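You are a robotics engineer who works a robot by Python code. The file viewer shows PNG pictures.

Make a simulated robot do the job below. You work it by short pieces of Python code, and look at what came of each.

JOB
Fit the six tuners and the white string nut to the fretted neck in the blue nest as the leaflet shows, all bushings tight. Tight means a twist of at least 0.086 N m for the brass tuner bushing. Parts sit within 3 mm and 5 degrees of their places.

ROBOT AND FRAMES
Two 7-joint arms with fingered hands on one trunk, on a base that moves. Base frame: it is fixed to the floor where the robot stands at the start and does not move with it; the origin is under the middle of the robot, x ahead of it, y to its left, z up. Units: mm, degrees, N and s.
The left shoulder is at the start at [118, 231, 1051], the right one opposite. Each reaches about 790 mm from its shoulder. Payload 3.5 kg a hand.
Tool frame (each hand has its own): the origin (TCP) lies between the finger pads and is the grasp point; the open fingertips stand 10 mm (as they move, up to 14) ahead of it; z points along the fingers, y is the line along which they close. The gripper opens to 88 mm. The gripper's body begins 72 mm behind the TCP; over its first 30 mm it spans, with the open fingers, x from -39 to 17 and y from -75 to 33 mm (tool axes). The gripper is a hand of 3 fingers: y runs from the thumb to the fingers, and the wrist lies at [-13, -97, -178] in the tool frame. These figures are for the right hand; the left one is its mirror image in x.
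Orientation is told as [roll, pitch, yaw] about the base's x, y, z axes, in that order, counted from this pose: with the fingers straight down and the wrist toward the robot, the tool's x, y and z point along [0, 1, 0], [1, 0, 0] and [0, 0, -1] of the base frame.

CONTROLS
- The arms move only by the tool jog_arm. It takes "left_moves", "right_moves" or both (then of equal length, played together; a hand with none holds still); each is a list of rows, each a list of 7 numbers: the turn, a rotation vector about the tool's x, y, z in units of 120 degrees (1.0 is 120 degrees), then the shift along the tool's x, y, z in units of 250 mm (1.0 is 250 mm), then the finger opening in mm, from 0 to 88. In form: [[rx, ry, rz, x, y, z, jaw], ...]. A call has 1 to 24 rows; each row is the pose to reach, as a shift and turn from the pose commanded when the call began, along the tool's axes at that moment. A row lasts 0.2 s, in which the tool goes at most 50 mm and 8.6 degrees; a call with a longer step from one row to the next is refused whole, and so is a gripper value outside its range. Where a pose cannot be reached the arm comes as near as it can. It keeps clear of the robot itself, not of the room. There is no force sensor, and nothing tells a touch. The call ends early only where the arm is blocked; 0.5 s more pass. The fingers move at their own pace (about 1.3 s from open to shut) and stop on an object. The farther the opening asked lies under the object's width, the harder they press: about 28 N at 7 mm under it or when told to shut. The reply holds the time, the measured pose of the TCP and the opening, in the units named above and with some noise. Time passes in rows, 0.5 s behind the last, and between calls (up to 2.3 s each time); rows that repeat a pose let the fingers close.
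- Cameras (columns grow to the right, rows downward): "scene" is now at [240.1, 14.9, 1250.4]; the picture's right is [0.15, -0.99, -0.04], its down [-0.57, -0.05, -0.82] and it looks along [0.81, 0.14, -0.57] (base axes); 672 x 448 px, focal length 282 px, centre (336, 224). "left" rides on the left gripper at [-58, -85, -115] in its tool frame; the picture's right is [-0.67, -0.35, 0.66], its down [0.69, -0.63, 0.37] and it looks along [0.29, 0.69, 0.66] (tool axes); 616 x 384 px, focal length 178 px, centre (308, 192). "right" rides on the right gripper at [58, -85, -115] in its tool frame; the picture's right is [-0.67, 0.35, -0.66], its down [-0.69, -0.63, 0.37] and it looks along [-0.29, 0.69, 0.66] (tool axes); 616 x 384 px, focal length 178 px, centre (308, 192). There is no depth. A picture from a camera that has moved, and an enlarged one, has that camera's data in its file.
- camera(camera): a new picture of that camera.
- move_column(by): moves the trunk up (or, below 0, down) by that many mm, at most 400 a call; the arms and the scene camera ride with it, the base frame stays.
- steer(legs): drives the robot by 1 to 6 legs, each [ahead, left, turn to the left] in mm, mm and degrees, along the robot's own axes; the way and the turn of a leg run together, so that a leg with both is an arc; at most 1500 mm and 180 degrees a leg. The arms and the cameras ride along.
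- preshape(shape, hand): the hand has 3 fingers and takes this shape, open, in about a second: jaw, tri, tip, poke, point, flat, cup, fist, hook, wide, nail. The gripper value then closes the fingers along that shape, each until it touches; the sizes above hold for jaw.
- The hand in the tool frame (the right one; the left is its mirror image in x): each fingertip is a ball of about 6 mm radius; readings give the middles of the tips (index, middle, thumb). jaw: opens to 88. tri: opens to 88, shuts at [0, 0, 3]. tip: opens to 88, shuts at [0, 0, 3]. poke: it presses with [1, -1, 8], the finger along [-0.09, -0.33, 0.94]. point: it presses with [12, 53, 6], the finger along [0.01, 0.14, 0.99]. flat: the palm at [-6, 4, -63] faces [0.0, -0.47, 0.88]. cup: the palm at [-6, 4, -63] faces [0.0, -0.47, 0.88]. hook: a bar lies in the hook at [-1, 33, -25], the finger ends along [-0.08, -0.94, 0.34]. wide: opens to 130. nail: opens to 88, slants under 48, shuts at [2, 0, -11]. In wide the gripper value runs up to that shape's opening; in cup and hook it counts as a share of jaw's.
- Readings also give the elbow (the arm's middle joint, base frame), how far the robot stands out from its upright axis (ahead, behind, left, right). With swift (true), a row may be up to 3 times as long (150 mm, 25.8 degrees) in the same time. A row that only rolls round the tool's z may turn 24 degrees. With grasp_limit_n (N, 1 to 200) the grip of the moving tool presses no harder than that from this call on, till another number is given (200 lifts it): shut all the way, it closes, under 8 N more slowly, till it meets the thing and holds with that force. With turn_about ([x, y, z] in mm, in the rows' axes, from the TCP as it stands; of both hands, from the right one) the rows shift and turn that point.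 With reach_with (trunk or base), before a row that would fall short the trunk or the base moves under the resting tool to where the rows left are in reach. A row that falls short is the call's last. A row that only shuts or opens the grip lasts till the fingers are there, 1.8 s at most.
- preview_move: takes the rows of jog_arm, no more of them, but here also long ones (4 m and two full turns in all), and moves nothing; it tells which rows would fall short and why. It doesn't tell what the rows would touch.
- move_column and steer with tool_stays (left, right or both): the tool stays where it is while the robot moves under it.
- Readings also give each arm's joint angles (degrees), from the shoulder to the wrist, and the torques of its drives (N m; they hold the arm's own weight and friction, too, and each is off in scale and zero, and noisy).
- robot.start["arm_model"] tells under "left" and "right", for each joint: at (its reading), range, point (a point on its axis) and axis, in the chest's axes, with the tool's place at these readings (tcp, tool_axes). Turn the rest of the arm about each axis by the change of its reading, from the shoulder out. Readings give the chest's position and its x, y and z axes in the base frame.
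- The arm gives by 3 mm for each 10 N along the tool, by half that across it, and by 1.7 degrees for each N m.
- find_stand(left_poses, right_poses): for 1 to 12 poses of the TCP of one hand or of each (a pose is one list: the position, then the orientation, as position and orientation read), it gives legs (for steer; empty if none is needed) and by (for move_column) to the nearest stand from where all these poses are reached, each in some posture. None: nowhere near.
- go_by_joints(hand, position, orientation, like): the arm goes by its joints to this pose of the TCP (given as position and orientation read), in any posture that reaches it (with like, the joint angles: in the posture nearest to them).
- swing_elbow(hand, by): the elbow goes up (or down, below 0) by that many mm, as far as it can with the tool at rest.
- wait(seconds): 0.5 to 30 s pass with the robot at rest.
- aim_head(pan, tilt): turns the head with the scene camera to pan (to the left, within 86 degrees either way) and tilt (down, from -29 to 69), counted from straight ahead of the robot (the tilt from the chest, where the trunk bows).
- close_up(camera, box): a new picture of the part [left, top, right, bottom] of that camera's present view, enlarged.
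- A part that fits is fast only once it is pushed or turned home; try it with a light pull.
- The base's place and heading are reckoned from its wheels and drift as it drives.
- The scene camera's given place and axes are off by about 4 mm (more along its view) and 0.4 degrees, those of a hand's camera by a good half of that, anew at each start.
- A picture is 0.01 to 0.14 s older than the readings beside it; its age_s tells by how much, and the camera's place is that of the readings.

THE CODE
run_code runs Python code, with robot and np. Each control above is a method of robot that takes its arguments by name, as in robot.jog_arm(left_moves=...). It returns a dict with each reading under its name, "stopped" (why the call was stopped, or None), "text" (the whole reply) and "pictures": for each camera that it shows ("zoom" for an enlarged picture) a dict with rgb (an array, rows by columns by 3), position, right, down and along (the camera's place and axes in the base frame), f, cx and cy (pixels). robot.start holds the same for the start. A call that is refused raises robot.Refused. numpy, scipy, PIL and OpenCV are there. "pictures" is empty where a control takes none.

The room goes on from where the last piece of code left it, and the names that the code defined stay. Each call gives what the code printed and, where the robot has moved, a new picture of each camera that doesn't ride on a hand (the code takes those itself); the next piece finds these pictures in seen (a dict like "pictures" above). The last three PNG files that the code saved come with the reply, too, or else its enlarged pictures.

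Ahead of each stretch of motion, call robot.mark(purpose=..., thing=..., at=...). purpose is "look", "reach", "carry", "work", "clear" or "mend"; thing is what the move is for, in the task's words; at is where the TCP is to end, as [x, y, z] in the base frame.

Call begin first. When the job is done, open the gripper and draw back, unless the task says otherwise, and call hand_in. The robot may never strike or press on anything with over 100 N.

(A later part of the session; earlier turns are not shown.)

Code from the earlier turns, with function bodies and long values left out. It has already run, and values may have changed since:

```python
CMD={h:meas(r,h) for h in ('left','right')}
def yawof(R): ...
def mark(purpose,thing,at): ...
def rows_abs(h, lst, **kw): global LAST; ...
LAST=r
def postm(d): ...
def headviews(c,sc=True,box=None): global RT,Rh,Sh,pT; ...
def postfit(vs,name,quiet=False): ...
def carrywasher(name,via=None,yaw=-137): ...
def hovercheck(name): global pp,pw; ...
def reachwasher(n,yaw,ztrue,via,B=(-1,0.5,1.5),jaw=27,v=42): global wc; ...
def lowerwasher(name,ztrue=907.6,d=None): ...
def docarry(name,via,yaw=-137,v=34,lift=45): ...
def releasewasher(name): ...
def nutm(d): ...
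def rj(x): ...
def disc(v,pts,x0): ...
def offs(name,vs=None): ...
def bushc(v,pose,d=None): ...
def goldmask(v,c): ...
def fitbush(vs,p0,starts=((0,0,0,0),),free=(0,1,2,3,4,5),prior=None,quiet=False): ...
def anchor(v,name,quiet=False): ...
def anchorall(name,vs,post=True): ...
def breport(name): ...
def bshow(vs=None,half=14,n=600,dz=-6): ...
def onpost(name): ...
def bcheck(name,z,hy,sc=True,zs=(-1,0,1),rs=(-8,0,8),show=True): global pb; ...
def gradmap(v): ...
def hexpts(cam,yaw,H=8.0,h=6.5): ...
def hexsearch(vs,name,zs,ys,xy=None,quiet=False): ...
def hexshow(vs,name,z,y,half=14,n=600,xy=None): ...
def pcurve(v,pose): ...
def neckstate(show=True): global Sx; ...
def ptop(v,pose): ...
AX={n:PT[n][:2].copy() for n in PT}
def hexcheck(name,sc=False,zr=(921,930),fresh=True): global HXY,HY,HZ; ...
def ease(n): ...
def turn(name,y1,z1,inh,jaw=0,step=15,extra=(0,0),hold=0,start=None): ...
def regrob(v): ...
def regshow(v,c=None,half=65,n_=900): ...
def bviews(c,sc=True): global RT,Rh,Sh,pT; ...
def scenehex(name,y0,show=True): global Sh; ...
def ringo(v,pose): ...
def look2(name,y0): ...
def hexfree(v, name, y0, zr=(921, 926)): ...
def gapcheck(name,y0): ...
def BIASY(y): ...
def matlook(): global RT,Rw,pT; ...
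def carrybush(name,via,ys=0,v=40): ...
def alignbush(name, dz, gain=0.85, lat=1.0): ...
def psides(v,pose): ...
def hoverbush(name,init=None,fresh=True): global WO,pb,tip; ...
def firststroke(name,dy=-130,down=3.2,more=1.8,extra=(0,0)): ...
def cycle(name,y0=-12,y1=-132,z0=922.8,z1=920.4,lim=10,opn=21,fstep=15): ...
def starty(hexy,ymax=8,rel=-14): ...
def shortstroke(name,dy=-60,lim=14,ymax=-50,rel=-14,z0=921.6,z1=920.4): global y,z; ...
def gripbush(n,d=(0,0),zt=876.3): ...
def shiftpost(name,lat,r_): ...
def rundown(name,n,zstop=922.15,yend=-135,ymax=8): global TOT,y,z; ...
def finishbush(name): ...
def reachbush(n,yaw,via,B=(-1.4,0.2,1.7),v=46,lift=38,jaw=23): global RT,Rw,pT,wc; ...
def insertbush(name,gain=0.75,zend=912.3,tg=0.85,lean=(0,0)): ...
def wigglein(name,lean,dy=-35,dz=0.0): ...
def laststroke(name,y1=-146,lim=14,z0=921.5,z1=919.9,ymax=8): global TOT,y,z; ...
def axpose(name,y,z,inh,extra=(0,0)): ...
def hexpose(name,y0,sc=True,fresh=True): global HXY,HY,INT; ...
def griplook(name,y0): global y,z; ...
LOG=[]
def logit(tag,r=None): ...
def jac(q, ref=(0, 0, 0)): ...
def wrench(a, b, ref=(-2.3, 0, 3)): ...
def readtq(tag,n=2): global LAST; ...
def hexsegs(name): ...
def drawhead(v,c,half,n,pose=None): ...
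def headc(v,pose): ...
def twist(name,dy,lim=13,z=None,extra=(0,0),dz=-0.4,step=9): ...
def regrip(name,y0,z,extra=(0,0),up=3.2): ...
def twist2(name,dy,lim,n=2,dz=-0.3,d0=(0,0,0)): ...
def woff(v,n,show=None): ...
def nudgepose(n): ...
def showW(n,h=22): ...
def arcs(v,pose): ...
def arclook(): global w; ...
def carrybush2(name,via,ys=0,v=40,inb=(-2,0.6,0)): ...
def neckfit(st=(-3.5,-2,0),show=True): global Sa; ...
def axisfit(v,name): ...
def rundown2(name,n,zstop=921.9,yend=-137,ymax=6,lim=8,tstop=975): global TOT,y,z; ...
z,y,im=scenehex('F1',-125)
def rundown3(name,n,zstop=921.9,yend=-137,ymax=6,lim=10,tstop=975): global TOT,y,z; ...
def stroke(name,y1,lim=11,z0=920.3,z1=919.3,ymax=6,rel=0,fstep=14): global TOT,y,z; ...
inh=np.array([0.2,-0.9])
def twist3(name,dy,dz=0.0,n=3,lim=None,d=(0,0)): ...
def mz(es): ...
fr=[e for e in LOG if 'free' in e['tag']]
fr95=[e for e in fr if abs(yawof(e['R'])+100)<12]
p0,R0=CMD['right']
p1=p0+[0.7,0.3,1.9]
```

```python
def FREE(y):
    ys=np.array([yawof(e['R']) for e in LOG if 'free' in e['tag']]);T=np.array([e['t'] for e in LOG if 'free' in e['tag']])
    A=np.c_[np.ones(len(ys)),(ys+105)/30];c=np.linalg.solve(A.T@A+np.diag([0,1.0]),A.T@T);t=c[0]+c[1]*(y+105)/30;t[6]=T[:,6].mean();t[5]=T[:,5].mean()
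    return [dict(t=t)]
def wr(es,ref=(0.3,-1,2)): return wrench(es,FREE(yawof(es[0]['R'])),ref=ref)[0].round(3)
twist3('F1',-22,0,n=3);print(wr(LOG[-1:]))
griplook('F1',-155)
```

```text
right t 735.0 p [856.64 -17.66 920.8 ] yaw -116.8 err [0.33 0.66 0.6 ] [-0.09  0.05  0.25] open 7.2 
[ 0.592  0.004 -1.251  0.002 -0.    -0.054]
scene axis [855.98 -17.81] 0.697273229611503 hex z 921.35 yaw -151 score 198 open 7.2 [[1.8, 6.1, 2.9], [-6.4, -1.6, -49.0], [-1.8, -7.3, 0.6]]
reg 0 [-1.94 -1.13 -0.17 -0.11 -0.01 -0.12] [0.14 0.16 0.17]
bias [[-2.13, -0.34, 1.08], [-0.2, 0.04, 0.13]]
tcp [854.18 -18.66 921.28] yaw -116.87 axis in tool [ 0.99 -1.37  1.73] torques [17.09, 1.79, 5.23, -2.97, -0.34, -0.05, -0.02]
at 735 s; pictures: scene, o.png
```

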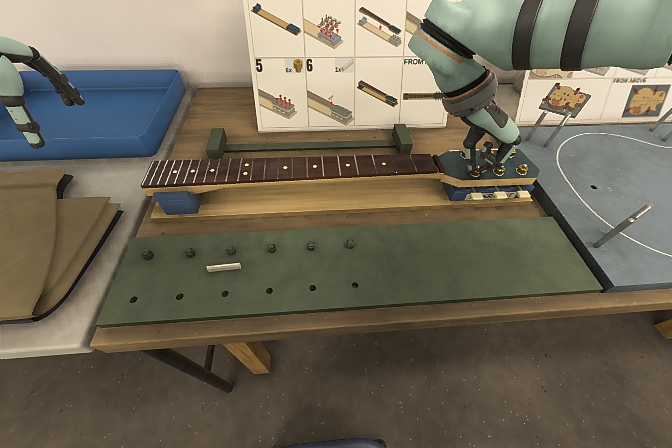

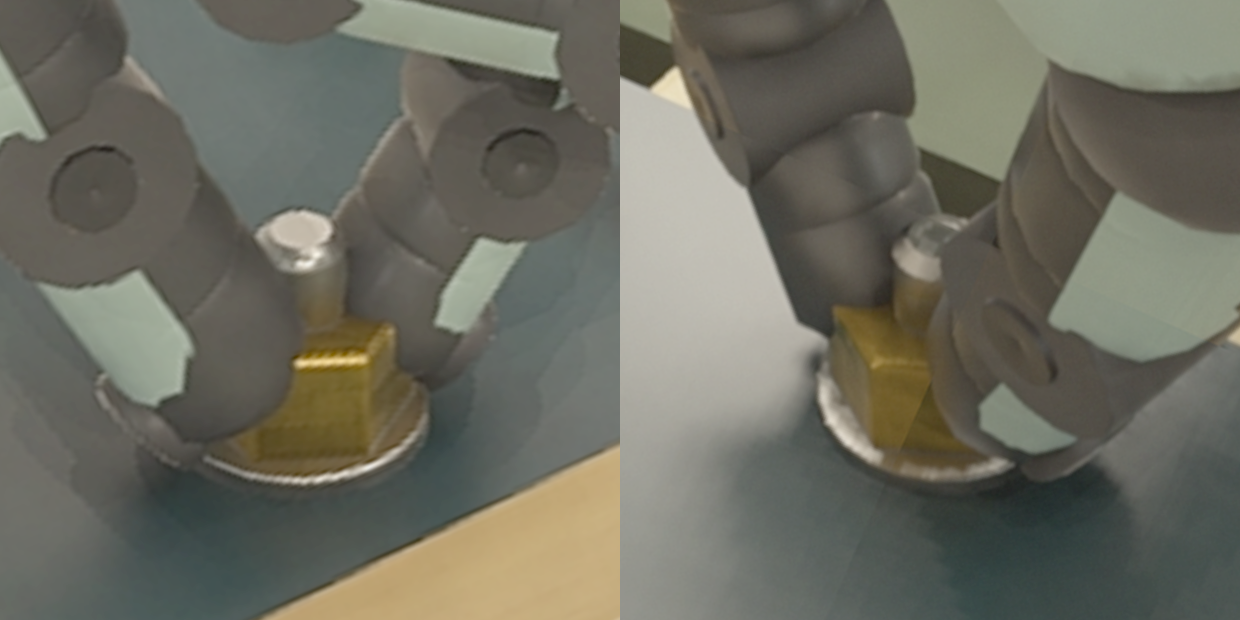

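```python
AX['F1']=np.array([855.7,-17.9])
regrip('F1',-88,920.1,extra=(0,0.8),up=1.0)
logit('F1 free');F=hexpose('F1',-151);print(LAST['right_joint torques'])
```

```text
right t 736.9 p [855.9  -16.48 922.6 ] yaw -88.0 err [-1.47  2.12  2.5 ] [-0.1   0.1   0.05] open 18.5 
reg 0 [-1.06 -1.79 -0.64 -0.07  0.03  0.07] [0.17 0.15 0.16]
bias [[-1.72, -0.45, 1.55], [-0.17, 0.12, 0.12]]
scene axis [855.39 -17.42] yaw -153.5 score 710
right axis [855.16 -17.98] yaw -154.0 score 557
tcp [855.65 -19.05 921.65] hand yaw -87.9 axis (z 919.5) in tool [-0.45 -1.17  2.11] open 18.5 [[1.2, 16.4, 4.0], [-7.3, -2.9, -40.2], [-0.2, -16.4, 2.6]]
[15.26, 0.82, 5.68, -2.58, -0.26, 0.06, 0.07]
at 737 s; pictures: scene, o.png
```

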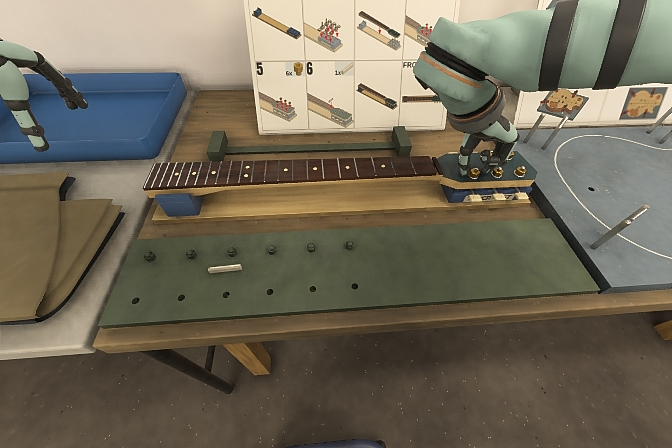

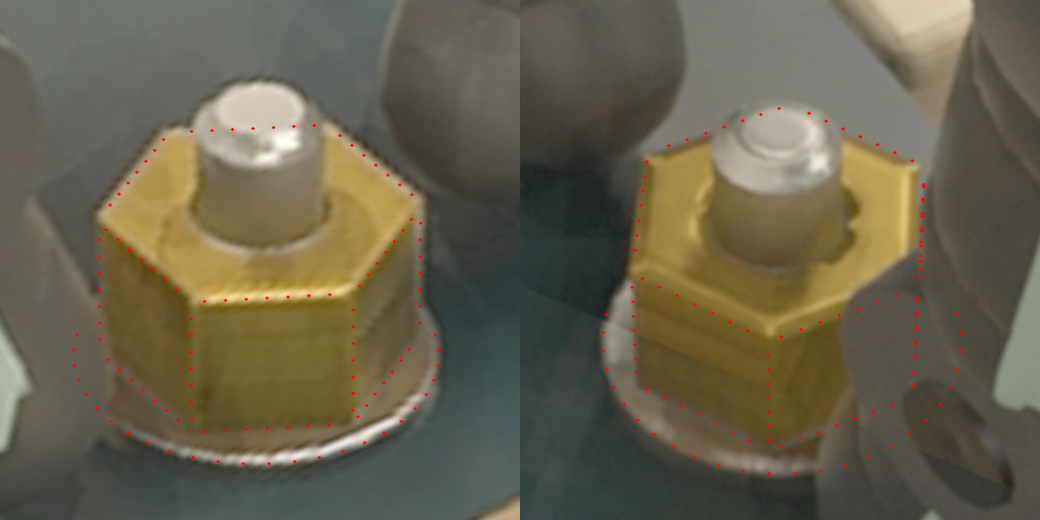

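```python
twist2('F1',-20,12,n=3,dz=0.2,d0=np.array([-0.3,0.3,0.6]));print(wr(LOG[-1:]))
griplook('F1',-165)
```

```text
right t 738.8 p [857.28 -18.86 921.8 ] yaw -108.2 err [ 0.36 -0.67  0.9 ] [-0.16 -0.16 -0.24] open 6.5 
[17.05, 1.2, 6.54, -1.95, 0.32, 0.63, 0.0] [[0.5, 8.9, 3.5], [-8.1, -2.3, -47.0], [-2.0, -10.9, 2.4]]
[-3.148 -1.397 -2.747  0.001  0.002  0.112]
scene axis [855.86 -17.8 ] 0.9272104364049201 hex z 921.60 yaw -154 score 350 open 6.5 [[0.5, 8.9, 3.5], [-8.1, -2.3, -47.0], [-2.0, -10.9, 2.4]]
reg 0 [-0.97 -0.28 -0.36 -0.04 -0.01  0.06] [0.15 0.16 0.16]
bias [[-0.74, -1.21, 1.22], [-0.2, -0.17, -0.18]]
tcp [856.18 -19.41 922.12] yaw -108.19 axis in tool [-0.93 -1.38  2.56] torques [17.05, 1.2, 6.54, -1.95, 0.32, 0.63, 0.0]
at 739 s; pictures: scene, o.png
```

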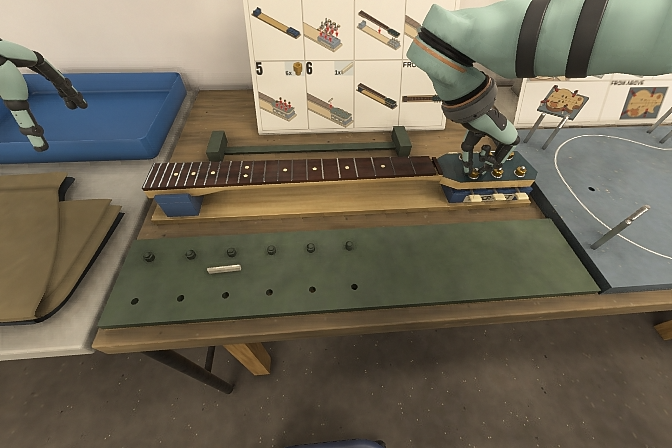

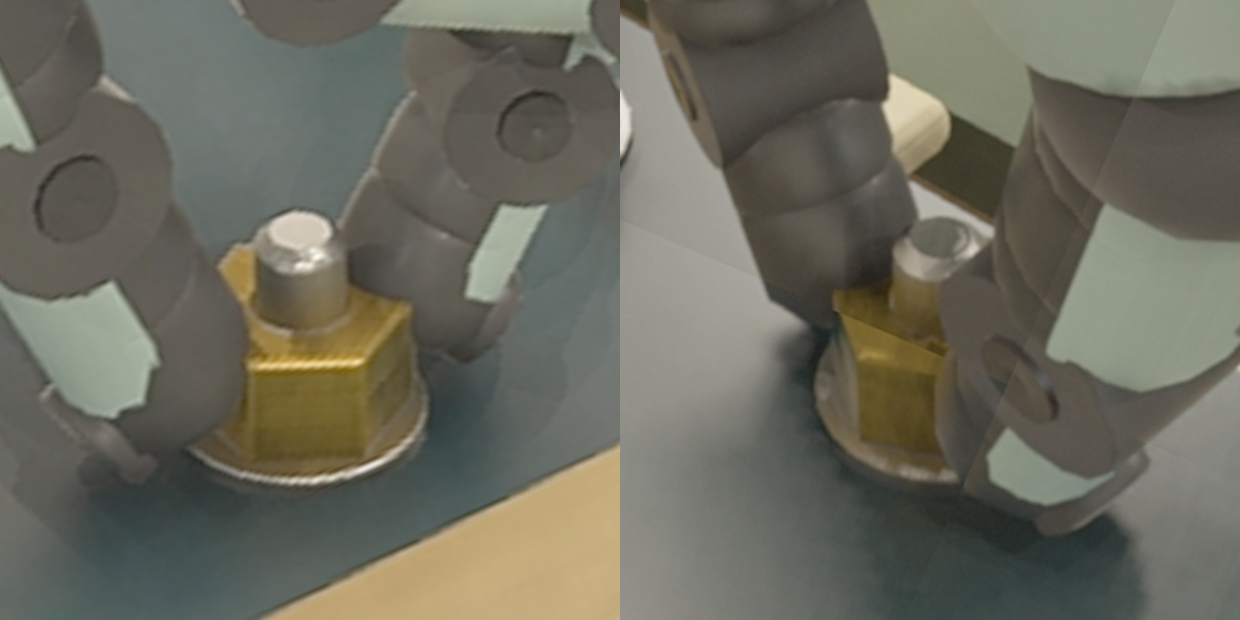

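```python
twist3('F1',-9,0,n=2,d=(-0.3,0.1));g=LOG[-1:];print(wr(g),LAST['right_fingertips'])
LAST=robot.wait(seconds=0.5);logit('F1 twist');print(wr(LOG[-1:]),LAST['right_fingertips'])
griplook('F1',-160)
```

```text
right t 739.6 p [856.28 -17.94 922.6 ] yaw -117.0 err [-0.27  0.08  1.7 ] [ 0.13  0.04 -0.05] open 5.7 
[-2.841 -1.35  -2.035  0.002 -0.001  0.11 ] [[3.2, 9.1, 3.7], [-8.7, -2.2, -49.1], [-2.0, -10.9, 2.4]]
[-1.255 -1.289 -1.936  0.001  0.004  0.077] [[3.2, 9.1, 3.7], [-8.7, -2.2, -49.1], [-0.8, -10.0, 1.5]]
scene axis [855.84 -17.84] 0.91176394408496 hex z 921.70 yaw -161 score 381 open 6.2 [[3.2, 9.1, 3.7], [-8.7, -2.2, -49.1], [-0.8, -10.0, 1.5]]
reg 0 [-1.93 -0.69 -0.11 -0.07 -0.01 -0.05] [0.14 0.17 0.17]
bias [[-1.65, -0.39, 1.19], [0.02, -0.05, -0.0]]
tcp [854.91 -18.41 922.09] yaw -117.01 axis in tool [ 0.47 -0.9   2.56] torques [17.84, 1.41, 5.77, -2.01, 0.05, 0.27, 0.03]
at 740 s; pictures: scene, o.png
```

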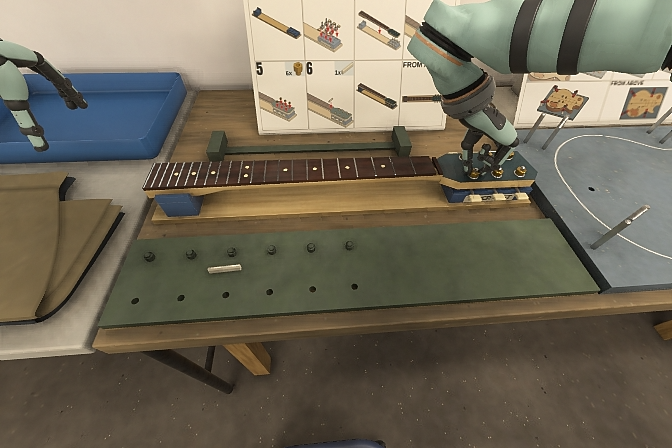

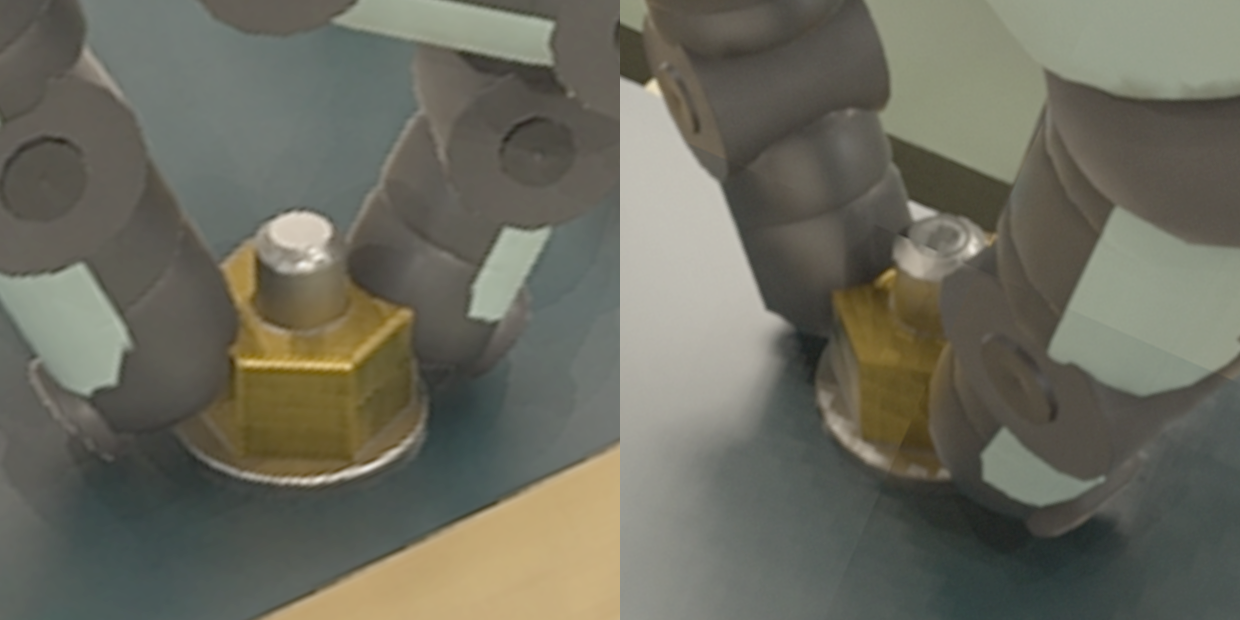

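```python
twist3('F1',-14,0,n=2);print(wr(LOG[-1:]),LAST['right_fingertips'])
griplook('F1',-170)
```

```text
right t 740.8 p [856.01 -17.58 922.7 ] yaw -130.8 err [-0.48  0.29  1.8 ] [-0.01  0.14  0.15] open 6.1 
[-3.016 -0.734 -3.883  0.003  0.002  0.097] [[1.8, 9.3, 3.7], [-8.7, -2.2, -49.1], [-0.7, -9.7, 1.9]]
scene axis [855.84 -17.83] 0.9408709640957652 hex z 921.65 yaw -175 score 387 open 6.1 [[1.8, 9.3, 3.7], [-8.7, -2.2, -49.1], [-0.7, -9.7, 1.9]]
reg 0 [-1.21 -0.14 -0.34 -0.01 -0.02 -0.04] [0.12 0.17 0.2 ]
bias [[-1.75, -0.31, 1.22], [-0.02, 0.12, 0.1]]
tcp [854.74 -18.18 922.12] yaw -130.89 axis in tool [ 0.54 -0.93  2.59] torques [18.99, 1.69, 6.08, -2.21, 0.42, 0.61, 0.01]
at 741 s; pictures: scene, o.png
```

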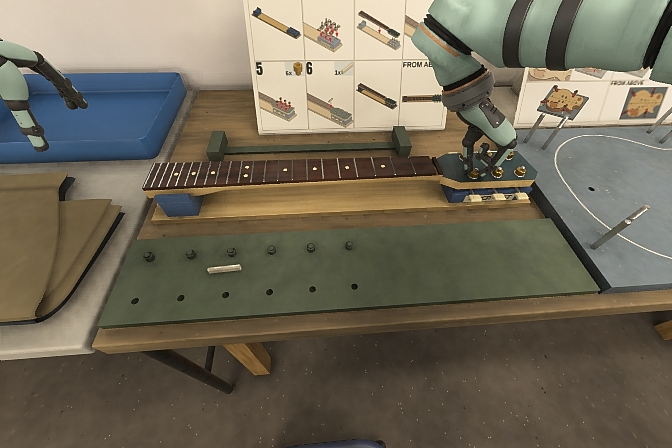

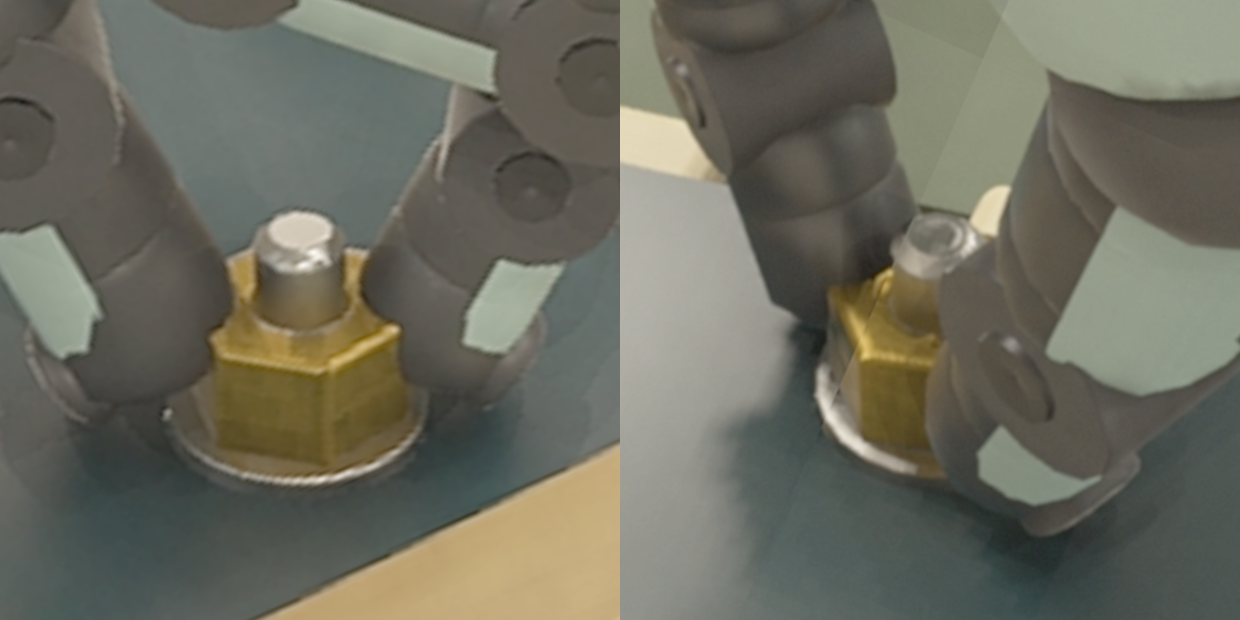

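```python
twist3('F1',-17,-0.2,n=2,d=(-0.2,0.3));print(wr(LOG[-1:]),LAST['right_fingertips'],LAST['right_joint angles'])
griplook('F1',-185)
```

```text
right t 741.6 p [854.13 -17.84 922.4 ] yaw -148.1 err [-1.75 -0.37  1.7 ] [-0.14  0.03 -0.05] open 6.1 
[-1.22   2.384 -2.667  0.002 -0.001 -0.023] [[0.8, 9.2, 3.2], [-8.7, -2.2, -49.1], [1.5, -11.0, 2.2]] [123.9, 51.1, -113.7, 67.6, -119.6, 150.9, -62.7]
scene axis [855.86 -17.86] 0.8603473491819804 hex z 921.65 yaw -196 score 342 open 6.1 [[0.8, 9.2, 3.2], [-8.7, -2.2, -49.1], [1.5, -11.0, 2.2]]
reg 0 [-1.25 -0.11 -0.6  -0.   -0.04 -0.08] [0.11 0.17 0.19]
bias [[-1.9, -0.37, 1.02], [-0.14, -0.01, -0.13]]
tcp [853.99 -17.84 921.72] yaw -148.13 axis in tool [ 0.95 -1.5   2.17] torques [18.21, 1.96, 4.67, -2.82, 0.13, 0.49, -0.01]
at 742 s; pictures: scene, o.png
```

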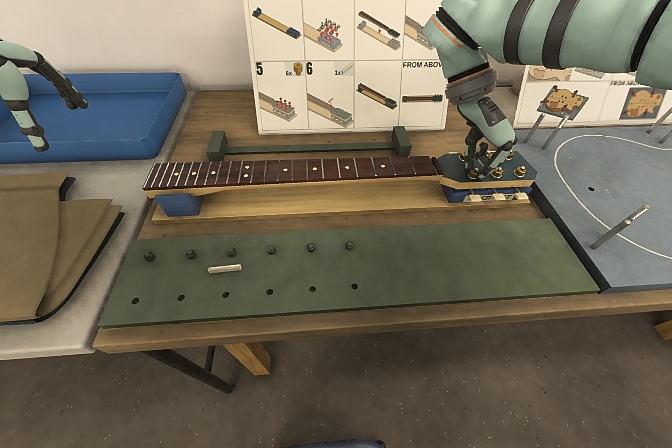

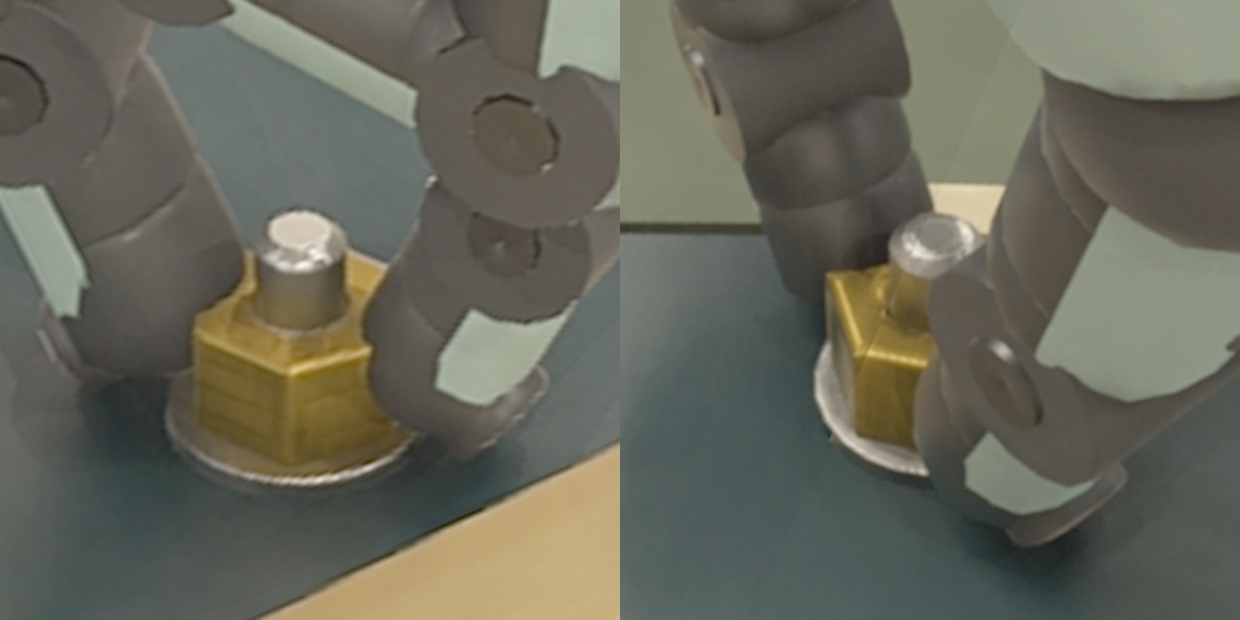

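```python
TOT=1150.;AX['F1']=np.array([855.55,-17.5])
def stroke2(name,y0,y1,lim=12,z=920.8,step=11,ex=(0,0)):
    global y,TOT
    p,R=CMD['right'];rows=[(p,R,21)]
    r1=turn(name,y0,z,inh,jaw=21,step=23,start=(p,R),extra=ex);rows+=r1+[(r1[-1][0],r1[-1][1],0)]
    rows+=turn(name,y1,z,inh,jaw=0,step=step,start=r1[-1][:2],extra=ex)
    mark('work','brass tuner bushing',rows[-1][0]);rows_abs('right',rows,grasp_limit_n=lim);logit(name+' twist');print(wr(LOG[-1:]),LAST['right_fingertips'])
stroke2('F1',-74,-112)
griplook('F1',-100)
```

```text
right t 746.1 p [856.59 -18.49 925.3 ] yaw -112.1 err [-0.45  0.38  4.5 ] [-0.17 -0.15 -0.04] open 0.8 
[-5.396 -2.509  6.662  0.003 -0.003  0.09 ] [[3.3, 3.6, 2.7], [-7.4, -3.2, -47.2], [-5.3, -5.8, 0.8]]
scene axis [855.58 -17.42] 0.29942115318256907 hex z 921.80 yaw -73 score 325 open 0.8 [[3.3, 3.6, 2.7], [-7.4, -3.2, -47.2], [-5.3, -5.8, 0.8]]
reg 0 [-1.36 -0.81 -0.16 -0.06 -0.01  0.05] [0.14 0.16 0.17]
bias [[-0.67, -1.04, 3.99], [-0.23, -0.16, 0.01]]
tcp [856.36 -19.91 924.79] yaw -112.00 axis in tool [-1.68 -2.12  5.21] torques [13.12, -0.29, 5.03, -1.11, 1.37, 0.7, -0.18]
at 746 s; pictures: scene, o.png
```

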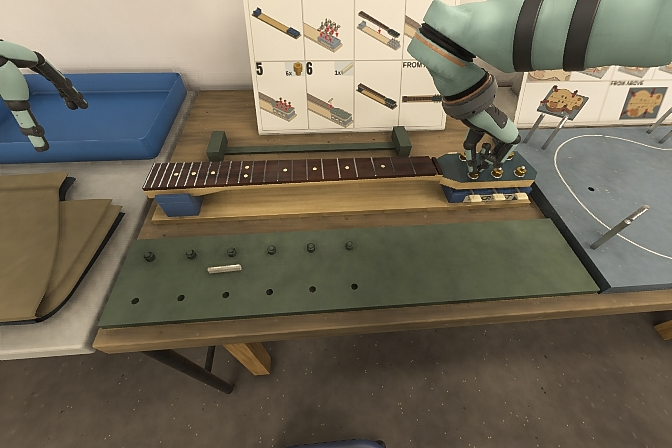

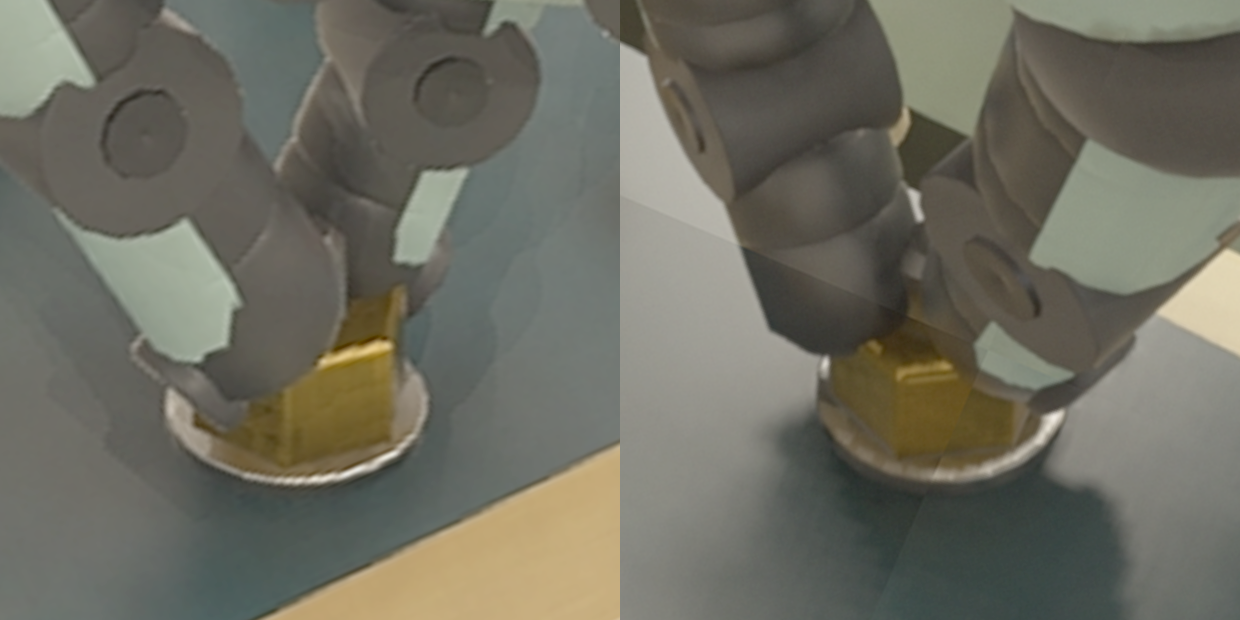

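```python
def setgrip(name,y0,z=920.0,extra=(0,0),up=3.0):
    global hy
    regrip(name,y0,z,extra=extra,up=up);logit(name+' free');F=hexpose(name,y0-3);hy=F[0]['y'] if F[0]['score']>500 else F[1]['y'];print(LAST['right_joint torques'],'hex z',[round(f['z'],2) for f in F])
    return F
F=setgrip('F1',-84,920.0,extra=(0,0.6),up=3.5)
```

```text
right t 747.8 p [855.89 -18.52 922.5 ] yaw -84.0 err [-1.37 -0.11  2.5 ] [-0.1  -0.01  0.05] open 23.5 
reg 0 [-0.89 -0.5  -0.59 -0.06 -0.02 -0.04] [0.17 0.16 0.16]
bias [[-2.0, -0.49, 1.54], [-0.16, -0.03, 0.01]]
scene axis [855.51 -17.43] yaw -74.5 score 865
right axis [855.42 -17.79] yaw -75.0 score 673
tcp [855.26 -18.9  921.54] hand yaw -84.0 axis (z 919.5) in tool [ 0.27 -1.17  2.  ] open 23.5 [[0.3, 17.4, 3.0], [-6.4, -2.6, -39.7], [-0.2, -17.7, 2.0]]
[14.79, 1.44, 4.61, -2.44, -0.37, -0.06, 0.02] hex z [921.86, 922.63]
at 749 s; pictures: scene, o.png
```

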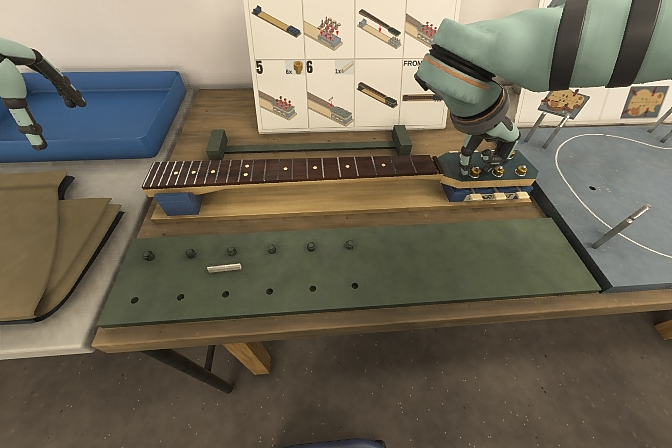

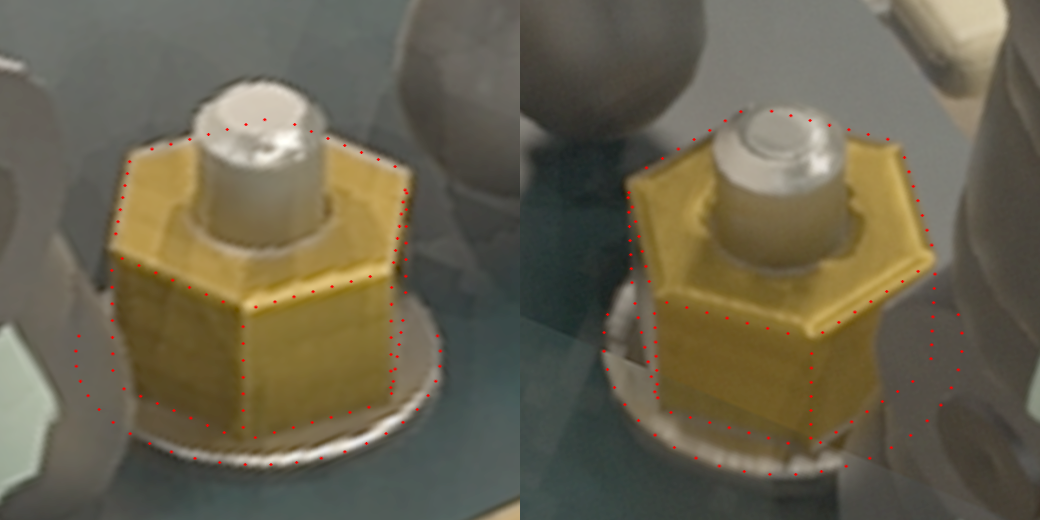

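```python
twist2('F1',-13,12,n=2,dz=0.2,d0=np.array([0.1,0.1,0.6]));print(wr(LOG[-1:]))
griplook('F1',-85)
```

```text
right t 751.5 p [855.96 -17.29 927.  ] yaw -97.1 err [-1.29  0.98  6.2 ] [-0.21 -0.07 -0.05] open 4.8 
[9.4, 1.21, 1.94, -0.64, 0.72, 0.35, -0.13] [[4.7, 5.4, 2.0], [-6.2, -2.4, -46.6], [-2.6, -4.8, 0.3]]
[-2.134  2.316 13.267  0.001  0.001  0.018]
scene axis [856.59 -18.89] 0.12177360988960029 hex z 921.00 yaw -74 score 477 open 4.8 [[4.7, 5.4, 2.0], [-6.2, -2.4, -46.6], [-2.6, -4.8, 0.3]]
reg 0 [-0.56 -0.67 -0.15 -0.06 -0.01 -0.08] [0.17 0.15 0.15]
bias [[-1.65, 0.31, 6.07], [-0.27, -0.08, -0.13]]
tcp [855.6  -17.96 926.87] yaw -97.13 axis in tool [-0.12 -0.74  7.34] torques [9.4, 1.21, 1.94, -0.64, 0.72, 0.35, -0.13]
at 752 s; pictures: scene, o.png
```

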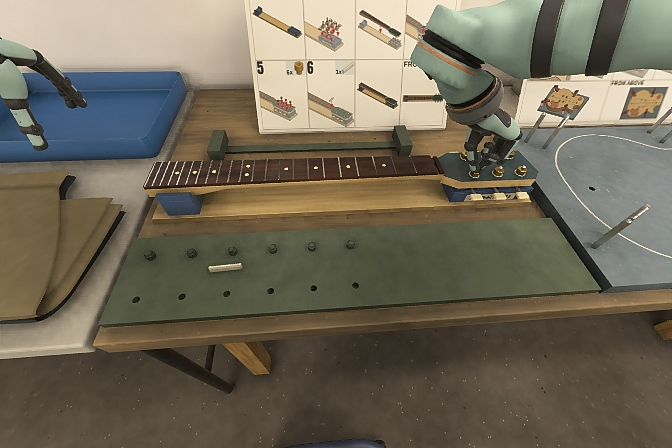

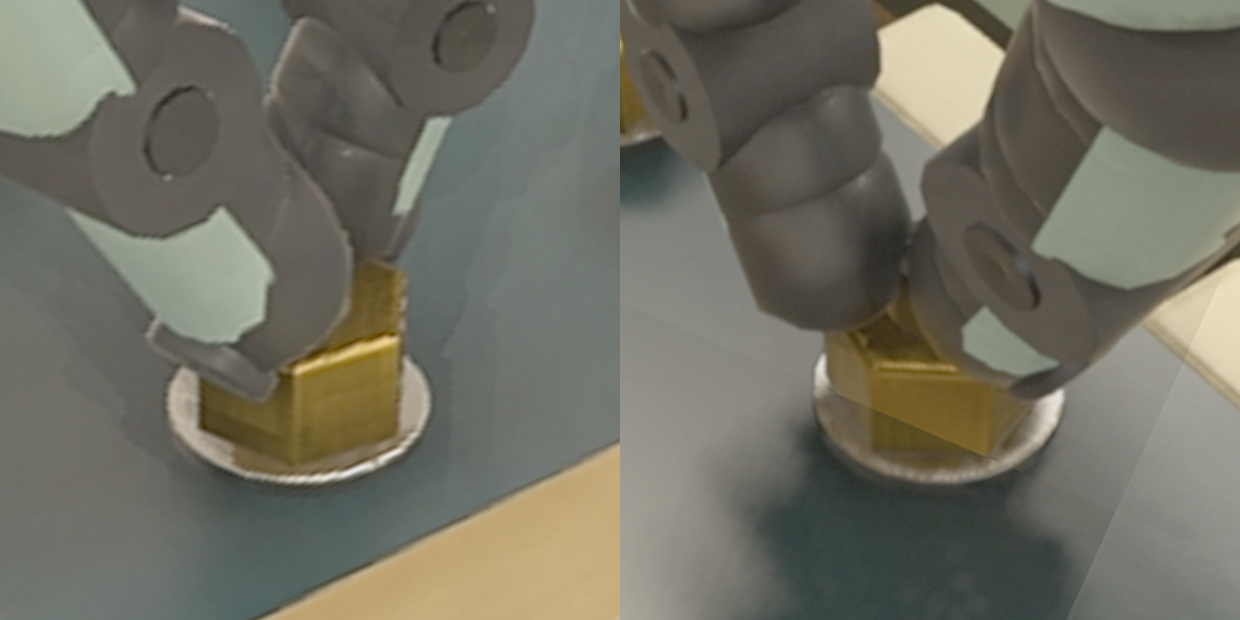

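```python
F=setgrip('F1',-71,920.0,extra=(0,0.5),up=5.5)
```

```text
Traceback (most recent call last):
  File "code304", line 2, in <module>
    F=setgrip('F1',-71,920.0,extra=(0,0.5),up=5.5)
  File "code302", line 4, in setgrip
    regrip(name,y0,z,extra=extra,up=up);logit(name+' free');F=hexpose(name,y0-3);hy=F[0]['y'] if F[0]['score']>500 else F[1]['y'];print(LAST['right_joint torques'],'hex z',[round(f['z'],2) for f in F])
    ~~~~~~^^^^^^^^^^^^^^^^^^^^^^^^^^^^^
  File "code250", line 6, in regrip
    mark('reach','brass tuner bushing',rows[-1][0]);return rows_abs('right',rows)
                                                           ~~~~~~~~^^^^^^^^^^^^^^
  File "code56", line 6, in rows_abs
    r=robot.jog_arm(**{h+'_moves':rows},**kw);LAST=r
Refused: row 2 steps farther than a row can; nothing moved
at 752 s; pictures: scene
```

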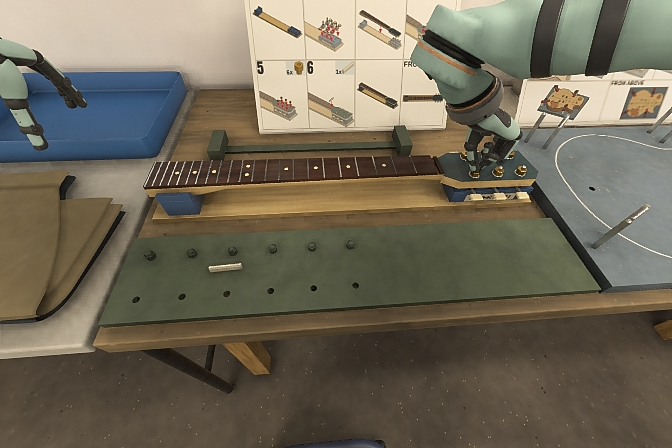

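```python
def regrip(name,y0,z,extra=(0,0),up=3.2):
    p0,R0=CMD['right'];pu=p0+[0,0,up]
    for st in (20,8.3):
        rows=[(pu,R0,21)]+turn(name,y0,z+1.5,inh,jaw=21,step=st,extra=extra,start=(pu,R0))+[(*axpose(name,y0,z,inh,extra),21)]
        mark('reach','brass tuner bushing',rows[-1][0])
        try: return rows_abs('right',rows)
        except robot.Refused as e: print(e)
F=setgrip('F1',-71,920.0,extra=(0,0.5),up=5.0)
```

```text
row 2 steps farther than a row can; nothing moved
right t 753.2 p [855.81 -18.13 921.9 ] yaw -71.1 err [-1.57  0.39  1.9 ] [-0.16  0.16 -0.06] open 20.9 
moved during pictures [ 0.15 -0.28  0.  ]
reg 0 [-1.06 -1.09 -0.44 -0.   -0.02 -0.11] [0.18 0.15 0.17]
bias [[-1.96, -0.99, 1.75], [-0.16, 0.14, -0.17]]
scene axis [855.46 -17.59] yaw -72.5 score 635
right axis [855.46 -17.93] yaw -69.5 score 743
tcp [855.42 -19.51 921.75] hand yaw -71.2 axis (z 919.5) in tool [ 0.56 -1.56  2.2 ] open 20.9 [[0.5, 15.6, 2.4], [-7.5, -2.7, -39.9], [0.3, -18.0, 3.0]]
[13.88, 0.98, 5.45, -2.66, -0.3, 0.0, 0.07] hex z [921.86, 922.74]
at 756 s; pictures: scene, o.png
```

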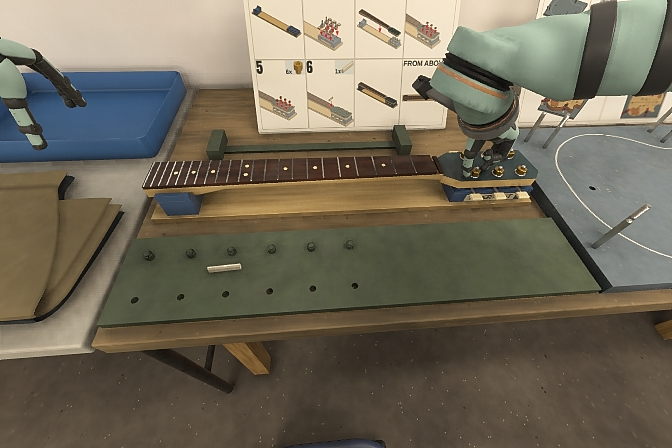

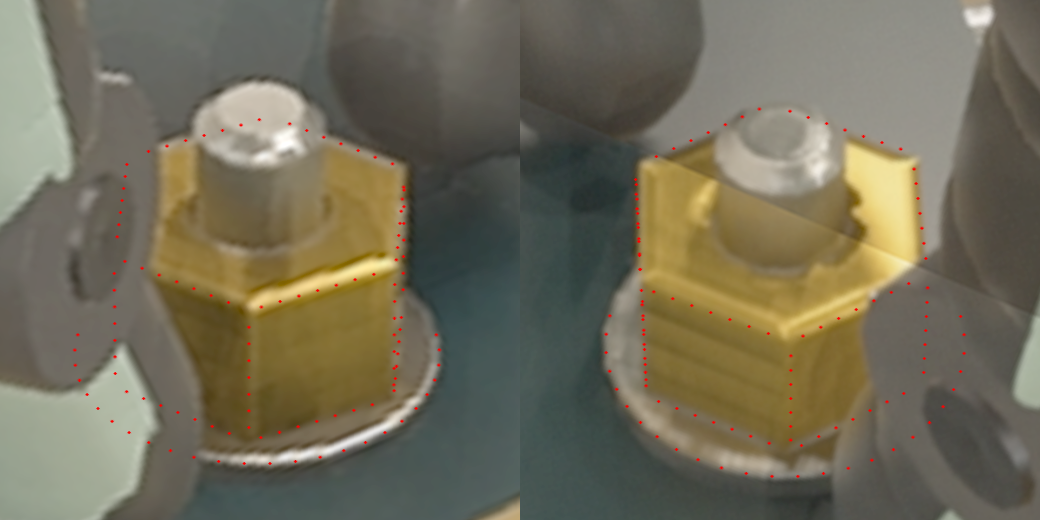

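```python
p0,R0=CMD['right'];p1=p0+R0@np.array([0.2,-0.6,0]);p1[2]=p0[2]+0.3
mark('work','brass tuner bushing',p1)
rows_abs('right',[(p1,R0,17),(p1,R0,0)],grasp_limit_n=7);logit('F1 grip');print(wr(LOG[-1:]))
griplook('F1',-72)
```

```text
right t 757.2 p [854.73 -18.84 922.4 ] yaw -71.2 err [-2.65 -0.96  2.1 ] [-0.06  0.19 -0.16] open 7.7 
[ 0.56   0.96  -0.858  0.001 -0.002 -0.023]
scene axis [855.93 -17.91] 0.7329759836444002 hex z 921.55 yaw -71 score 413 open 7.7 [[0.7, 10.5, 3.0], [-8.0, -3.3, -44.7], [0.0, -11.3, 2.4]]
reg 0 [-0.56 -0.6  -0.53 -0.04 -0.03 -0.07] [0.18 0.15 0.17]
bias [[-2.03, -1.07, 1.6], [-0.11, 0.16, -0.22]]
tcp [855.34 -18.96 921.9 ] yaw -71.22 axis in tool [ 0.68 -1.4   2.35] torques [15.0, 0.91, 5.68, -3.24, -0.55, -0.01, 0.02]
at 757 s; pictures: scene, o.png
```

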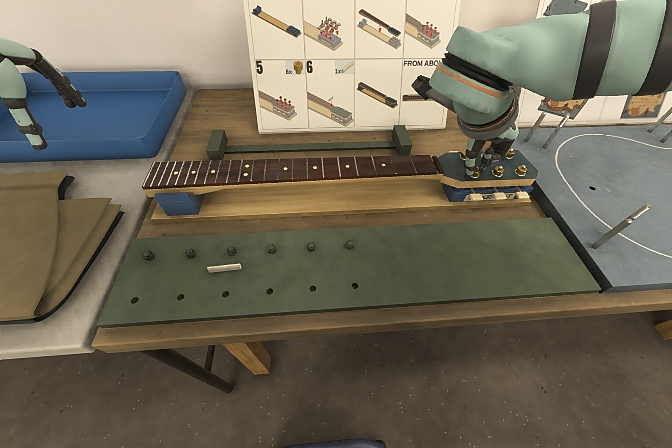

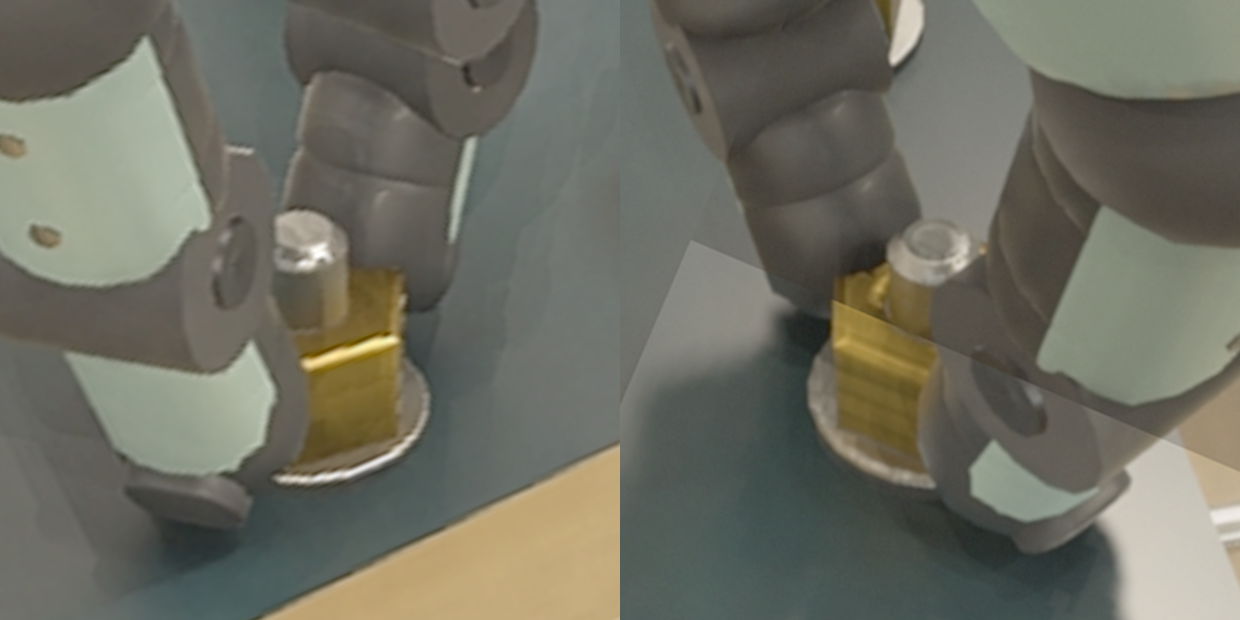

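```python
twist3('F1',-16,0.4,n=3,lim=10);print(wr(LOG[-1:]),LAST['right_fingertips'])
griplook('F1',-80)
```

```text
right t 758.3 p [855.08 -19.08 922.4 ] yaw -87.2 err [-2.15 -1.21  1.7 ] [-0.2   0.09 -0.15] open 8.5 
[-2.852  1.081 -3.173 -0.001  0.002  0.082] [[0.8, 9.1, 2.9], [-8.5, -1.8, -48.7], [-2.1, -11.5, 2.3]]
scene axis [855.93 -17.92] 0.891480318456495 hex z 921.60 yaw -72 score 405 open 8.5 [[0.8, 9.1, 2.9], [-8.5, -1.8, -48.7], [-2.1, -11.5, 2.3]]
reg 0 [-0.34 -0.23 -0.44 -0.02  0.03  0.09] [0.17 0.15 0.16]
bias [[-1.78, -1.45, 1.1], [-0.23, 0.12, -0.06]]
tcp [855.44 -19.32 921.8 ] yaw -87.06 axis in tool [ 0.2  -1.9   2.23] torques [16.2, 1.71, 5.37, -2.19, -0.17, 0.66, 0.02]
at 758 s; pictures: scene, o.png
```

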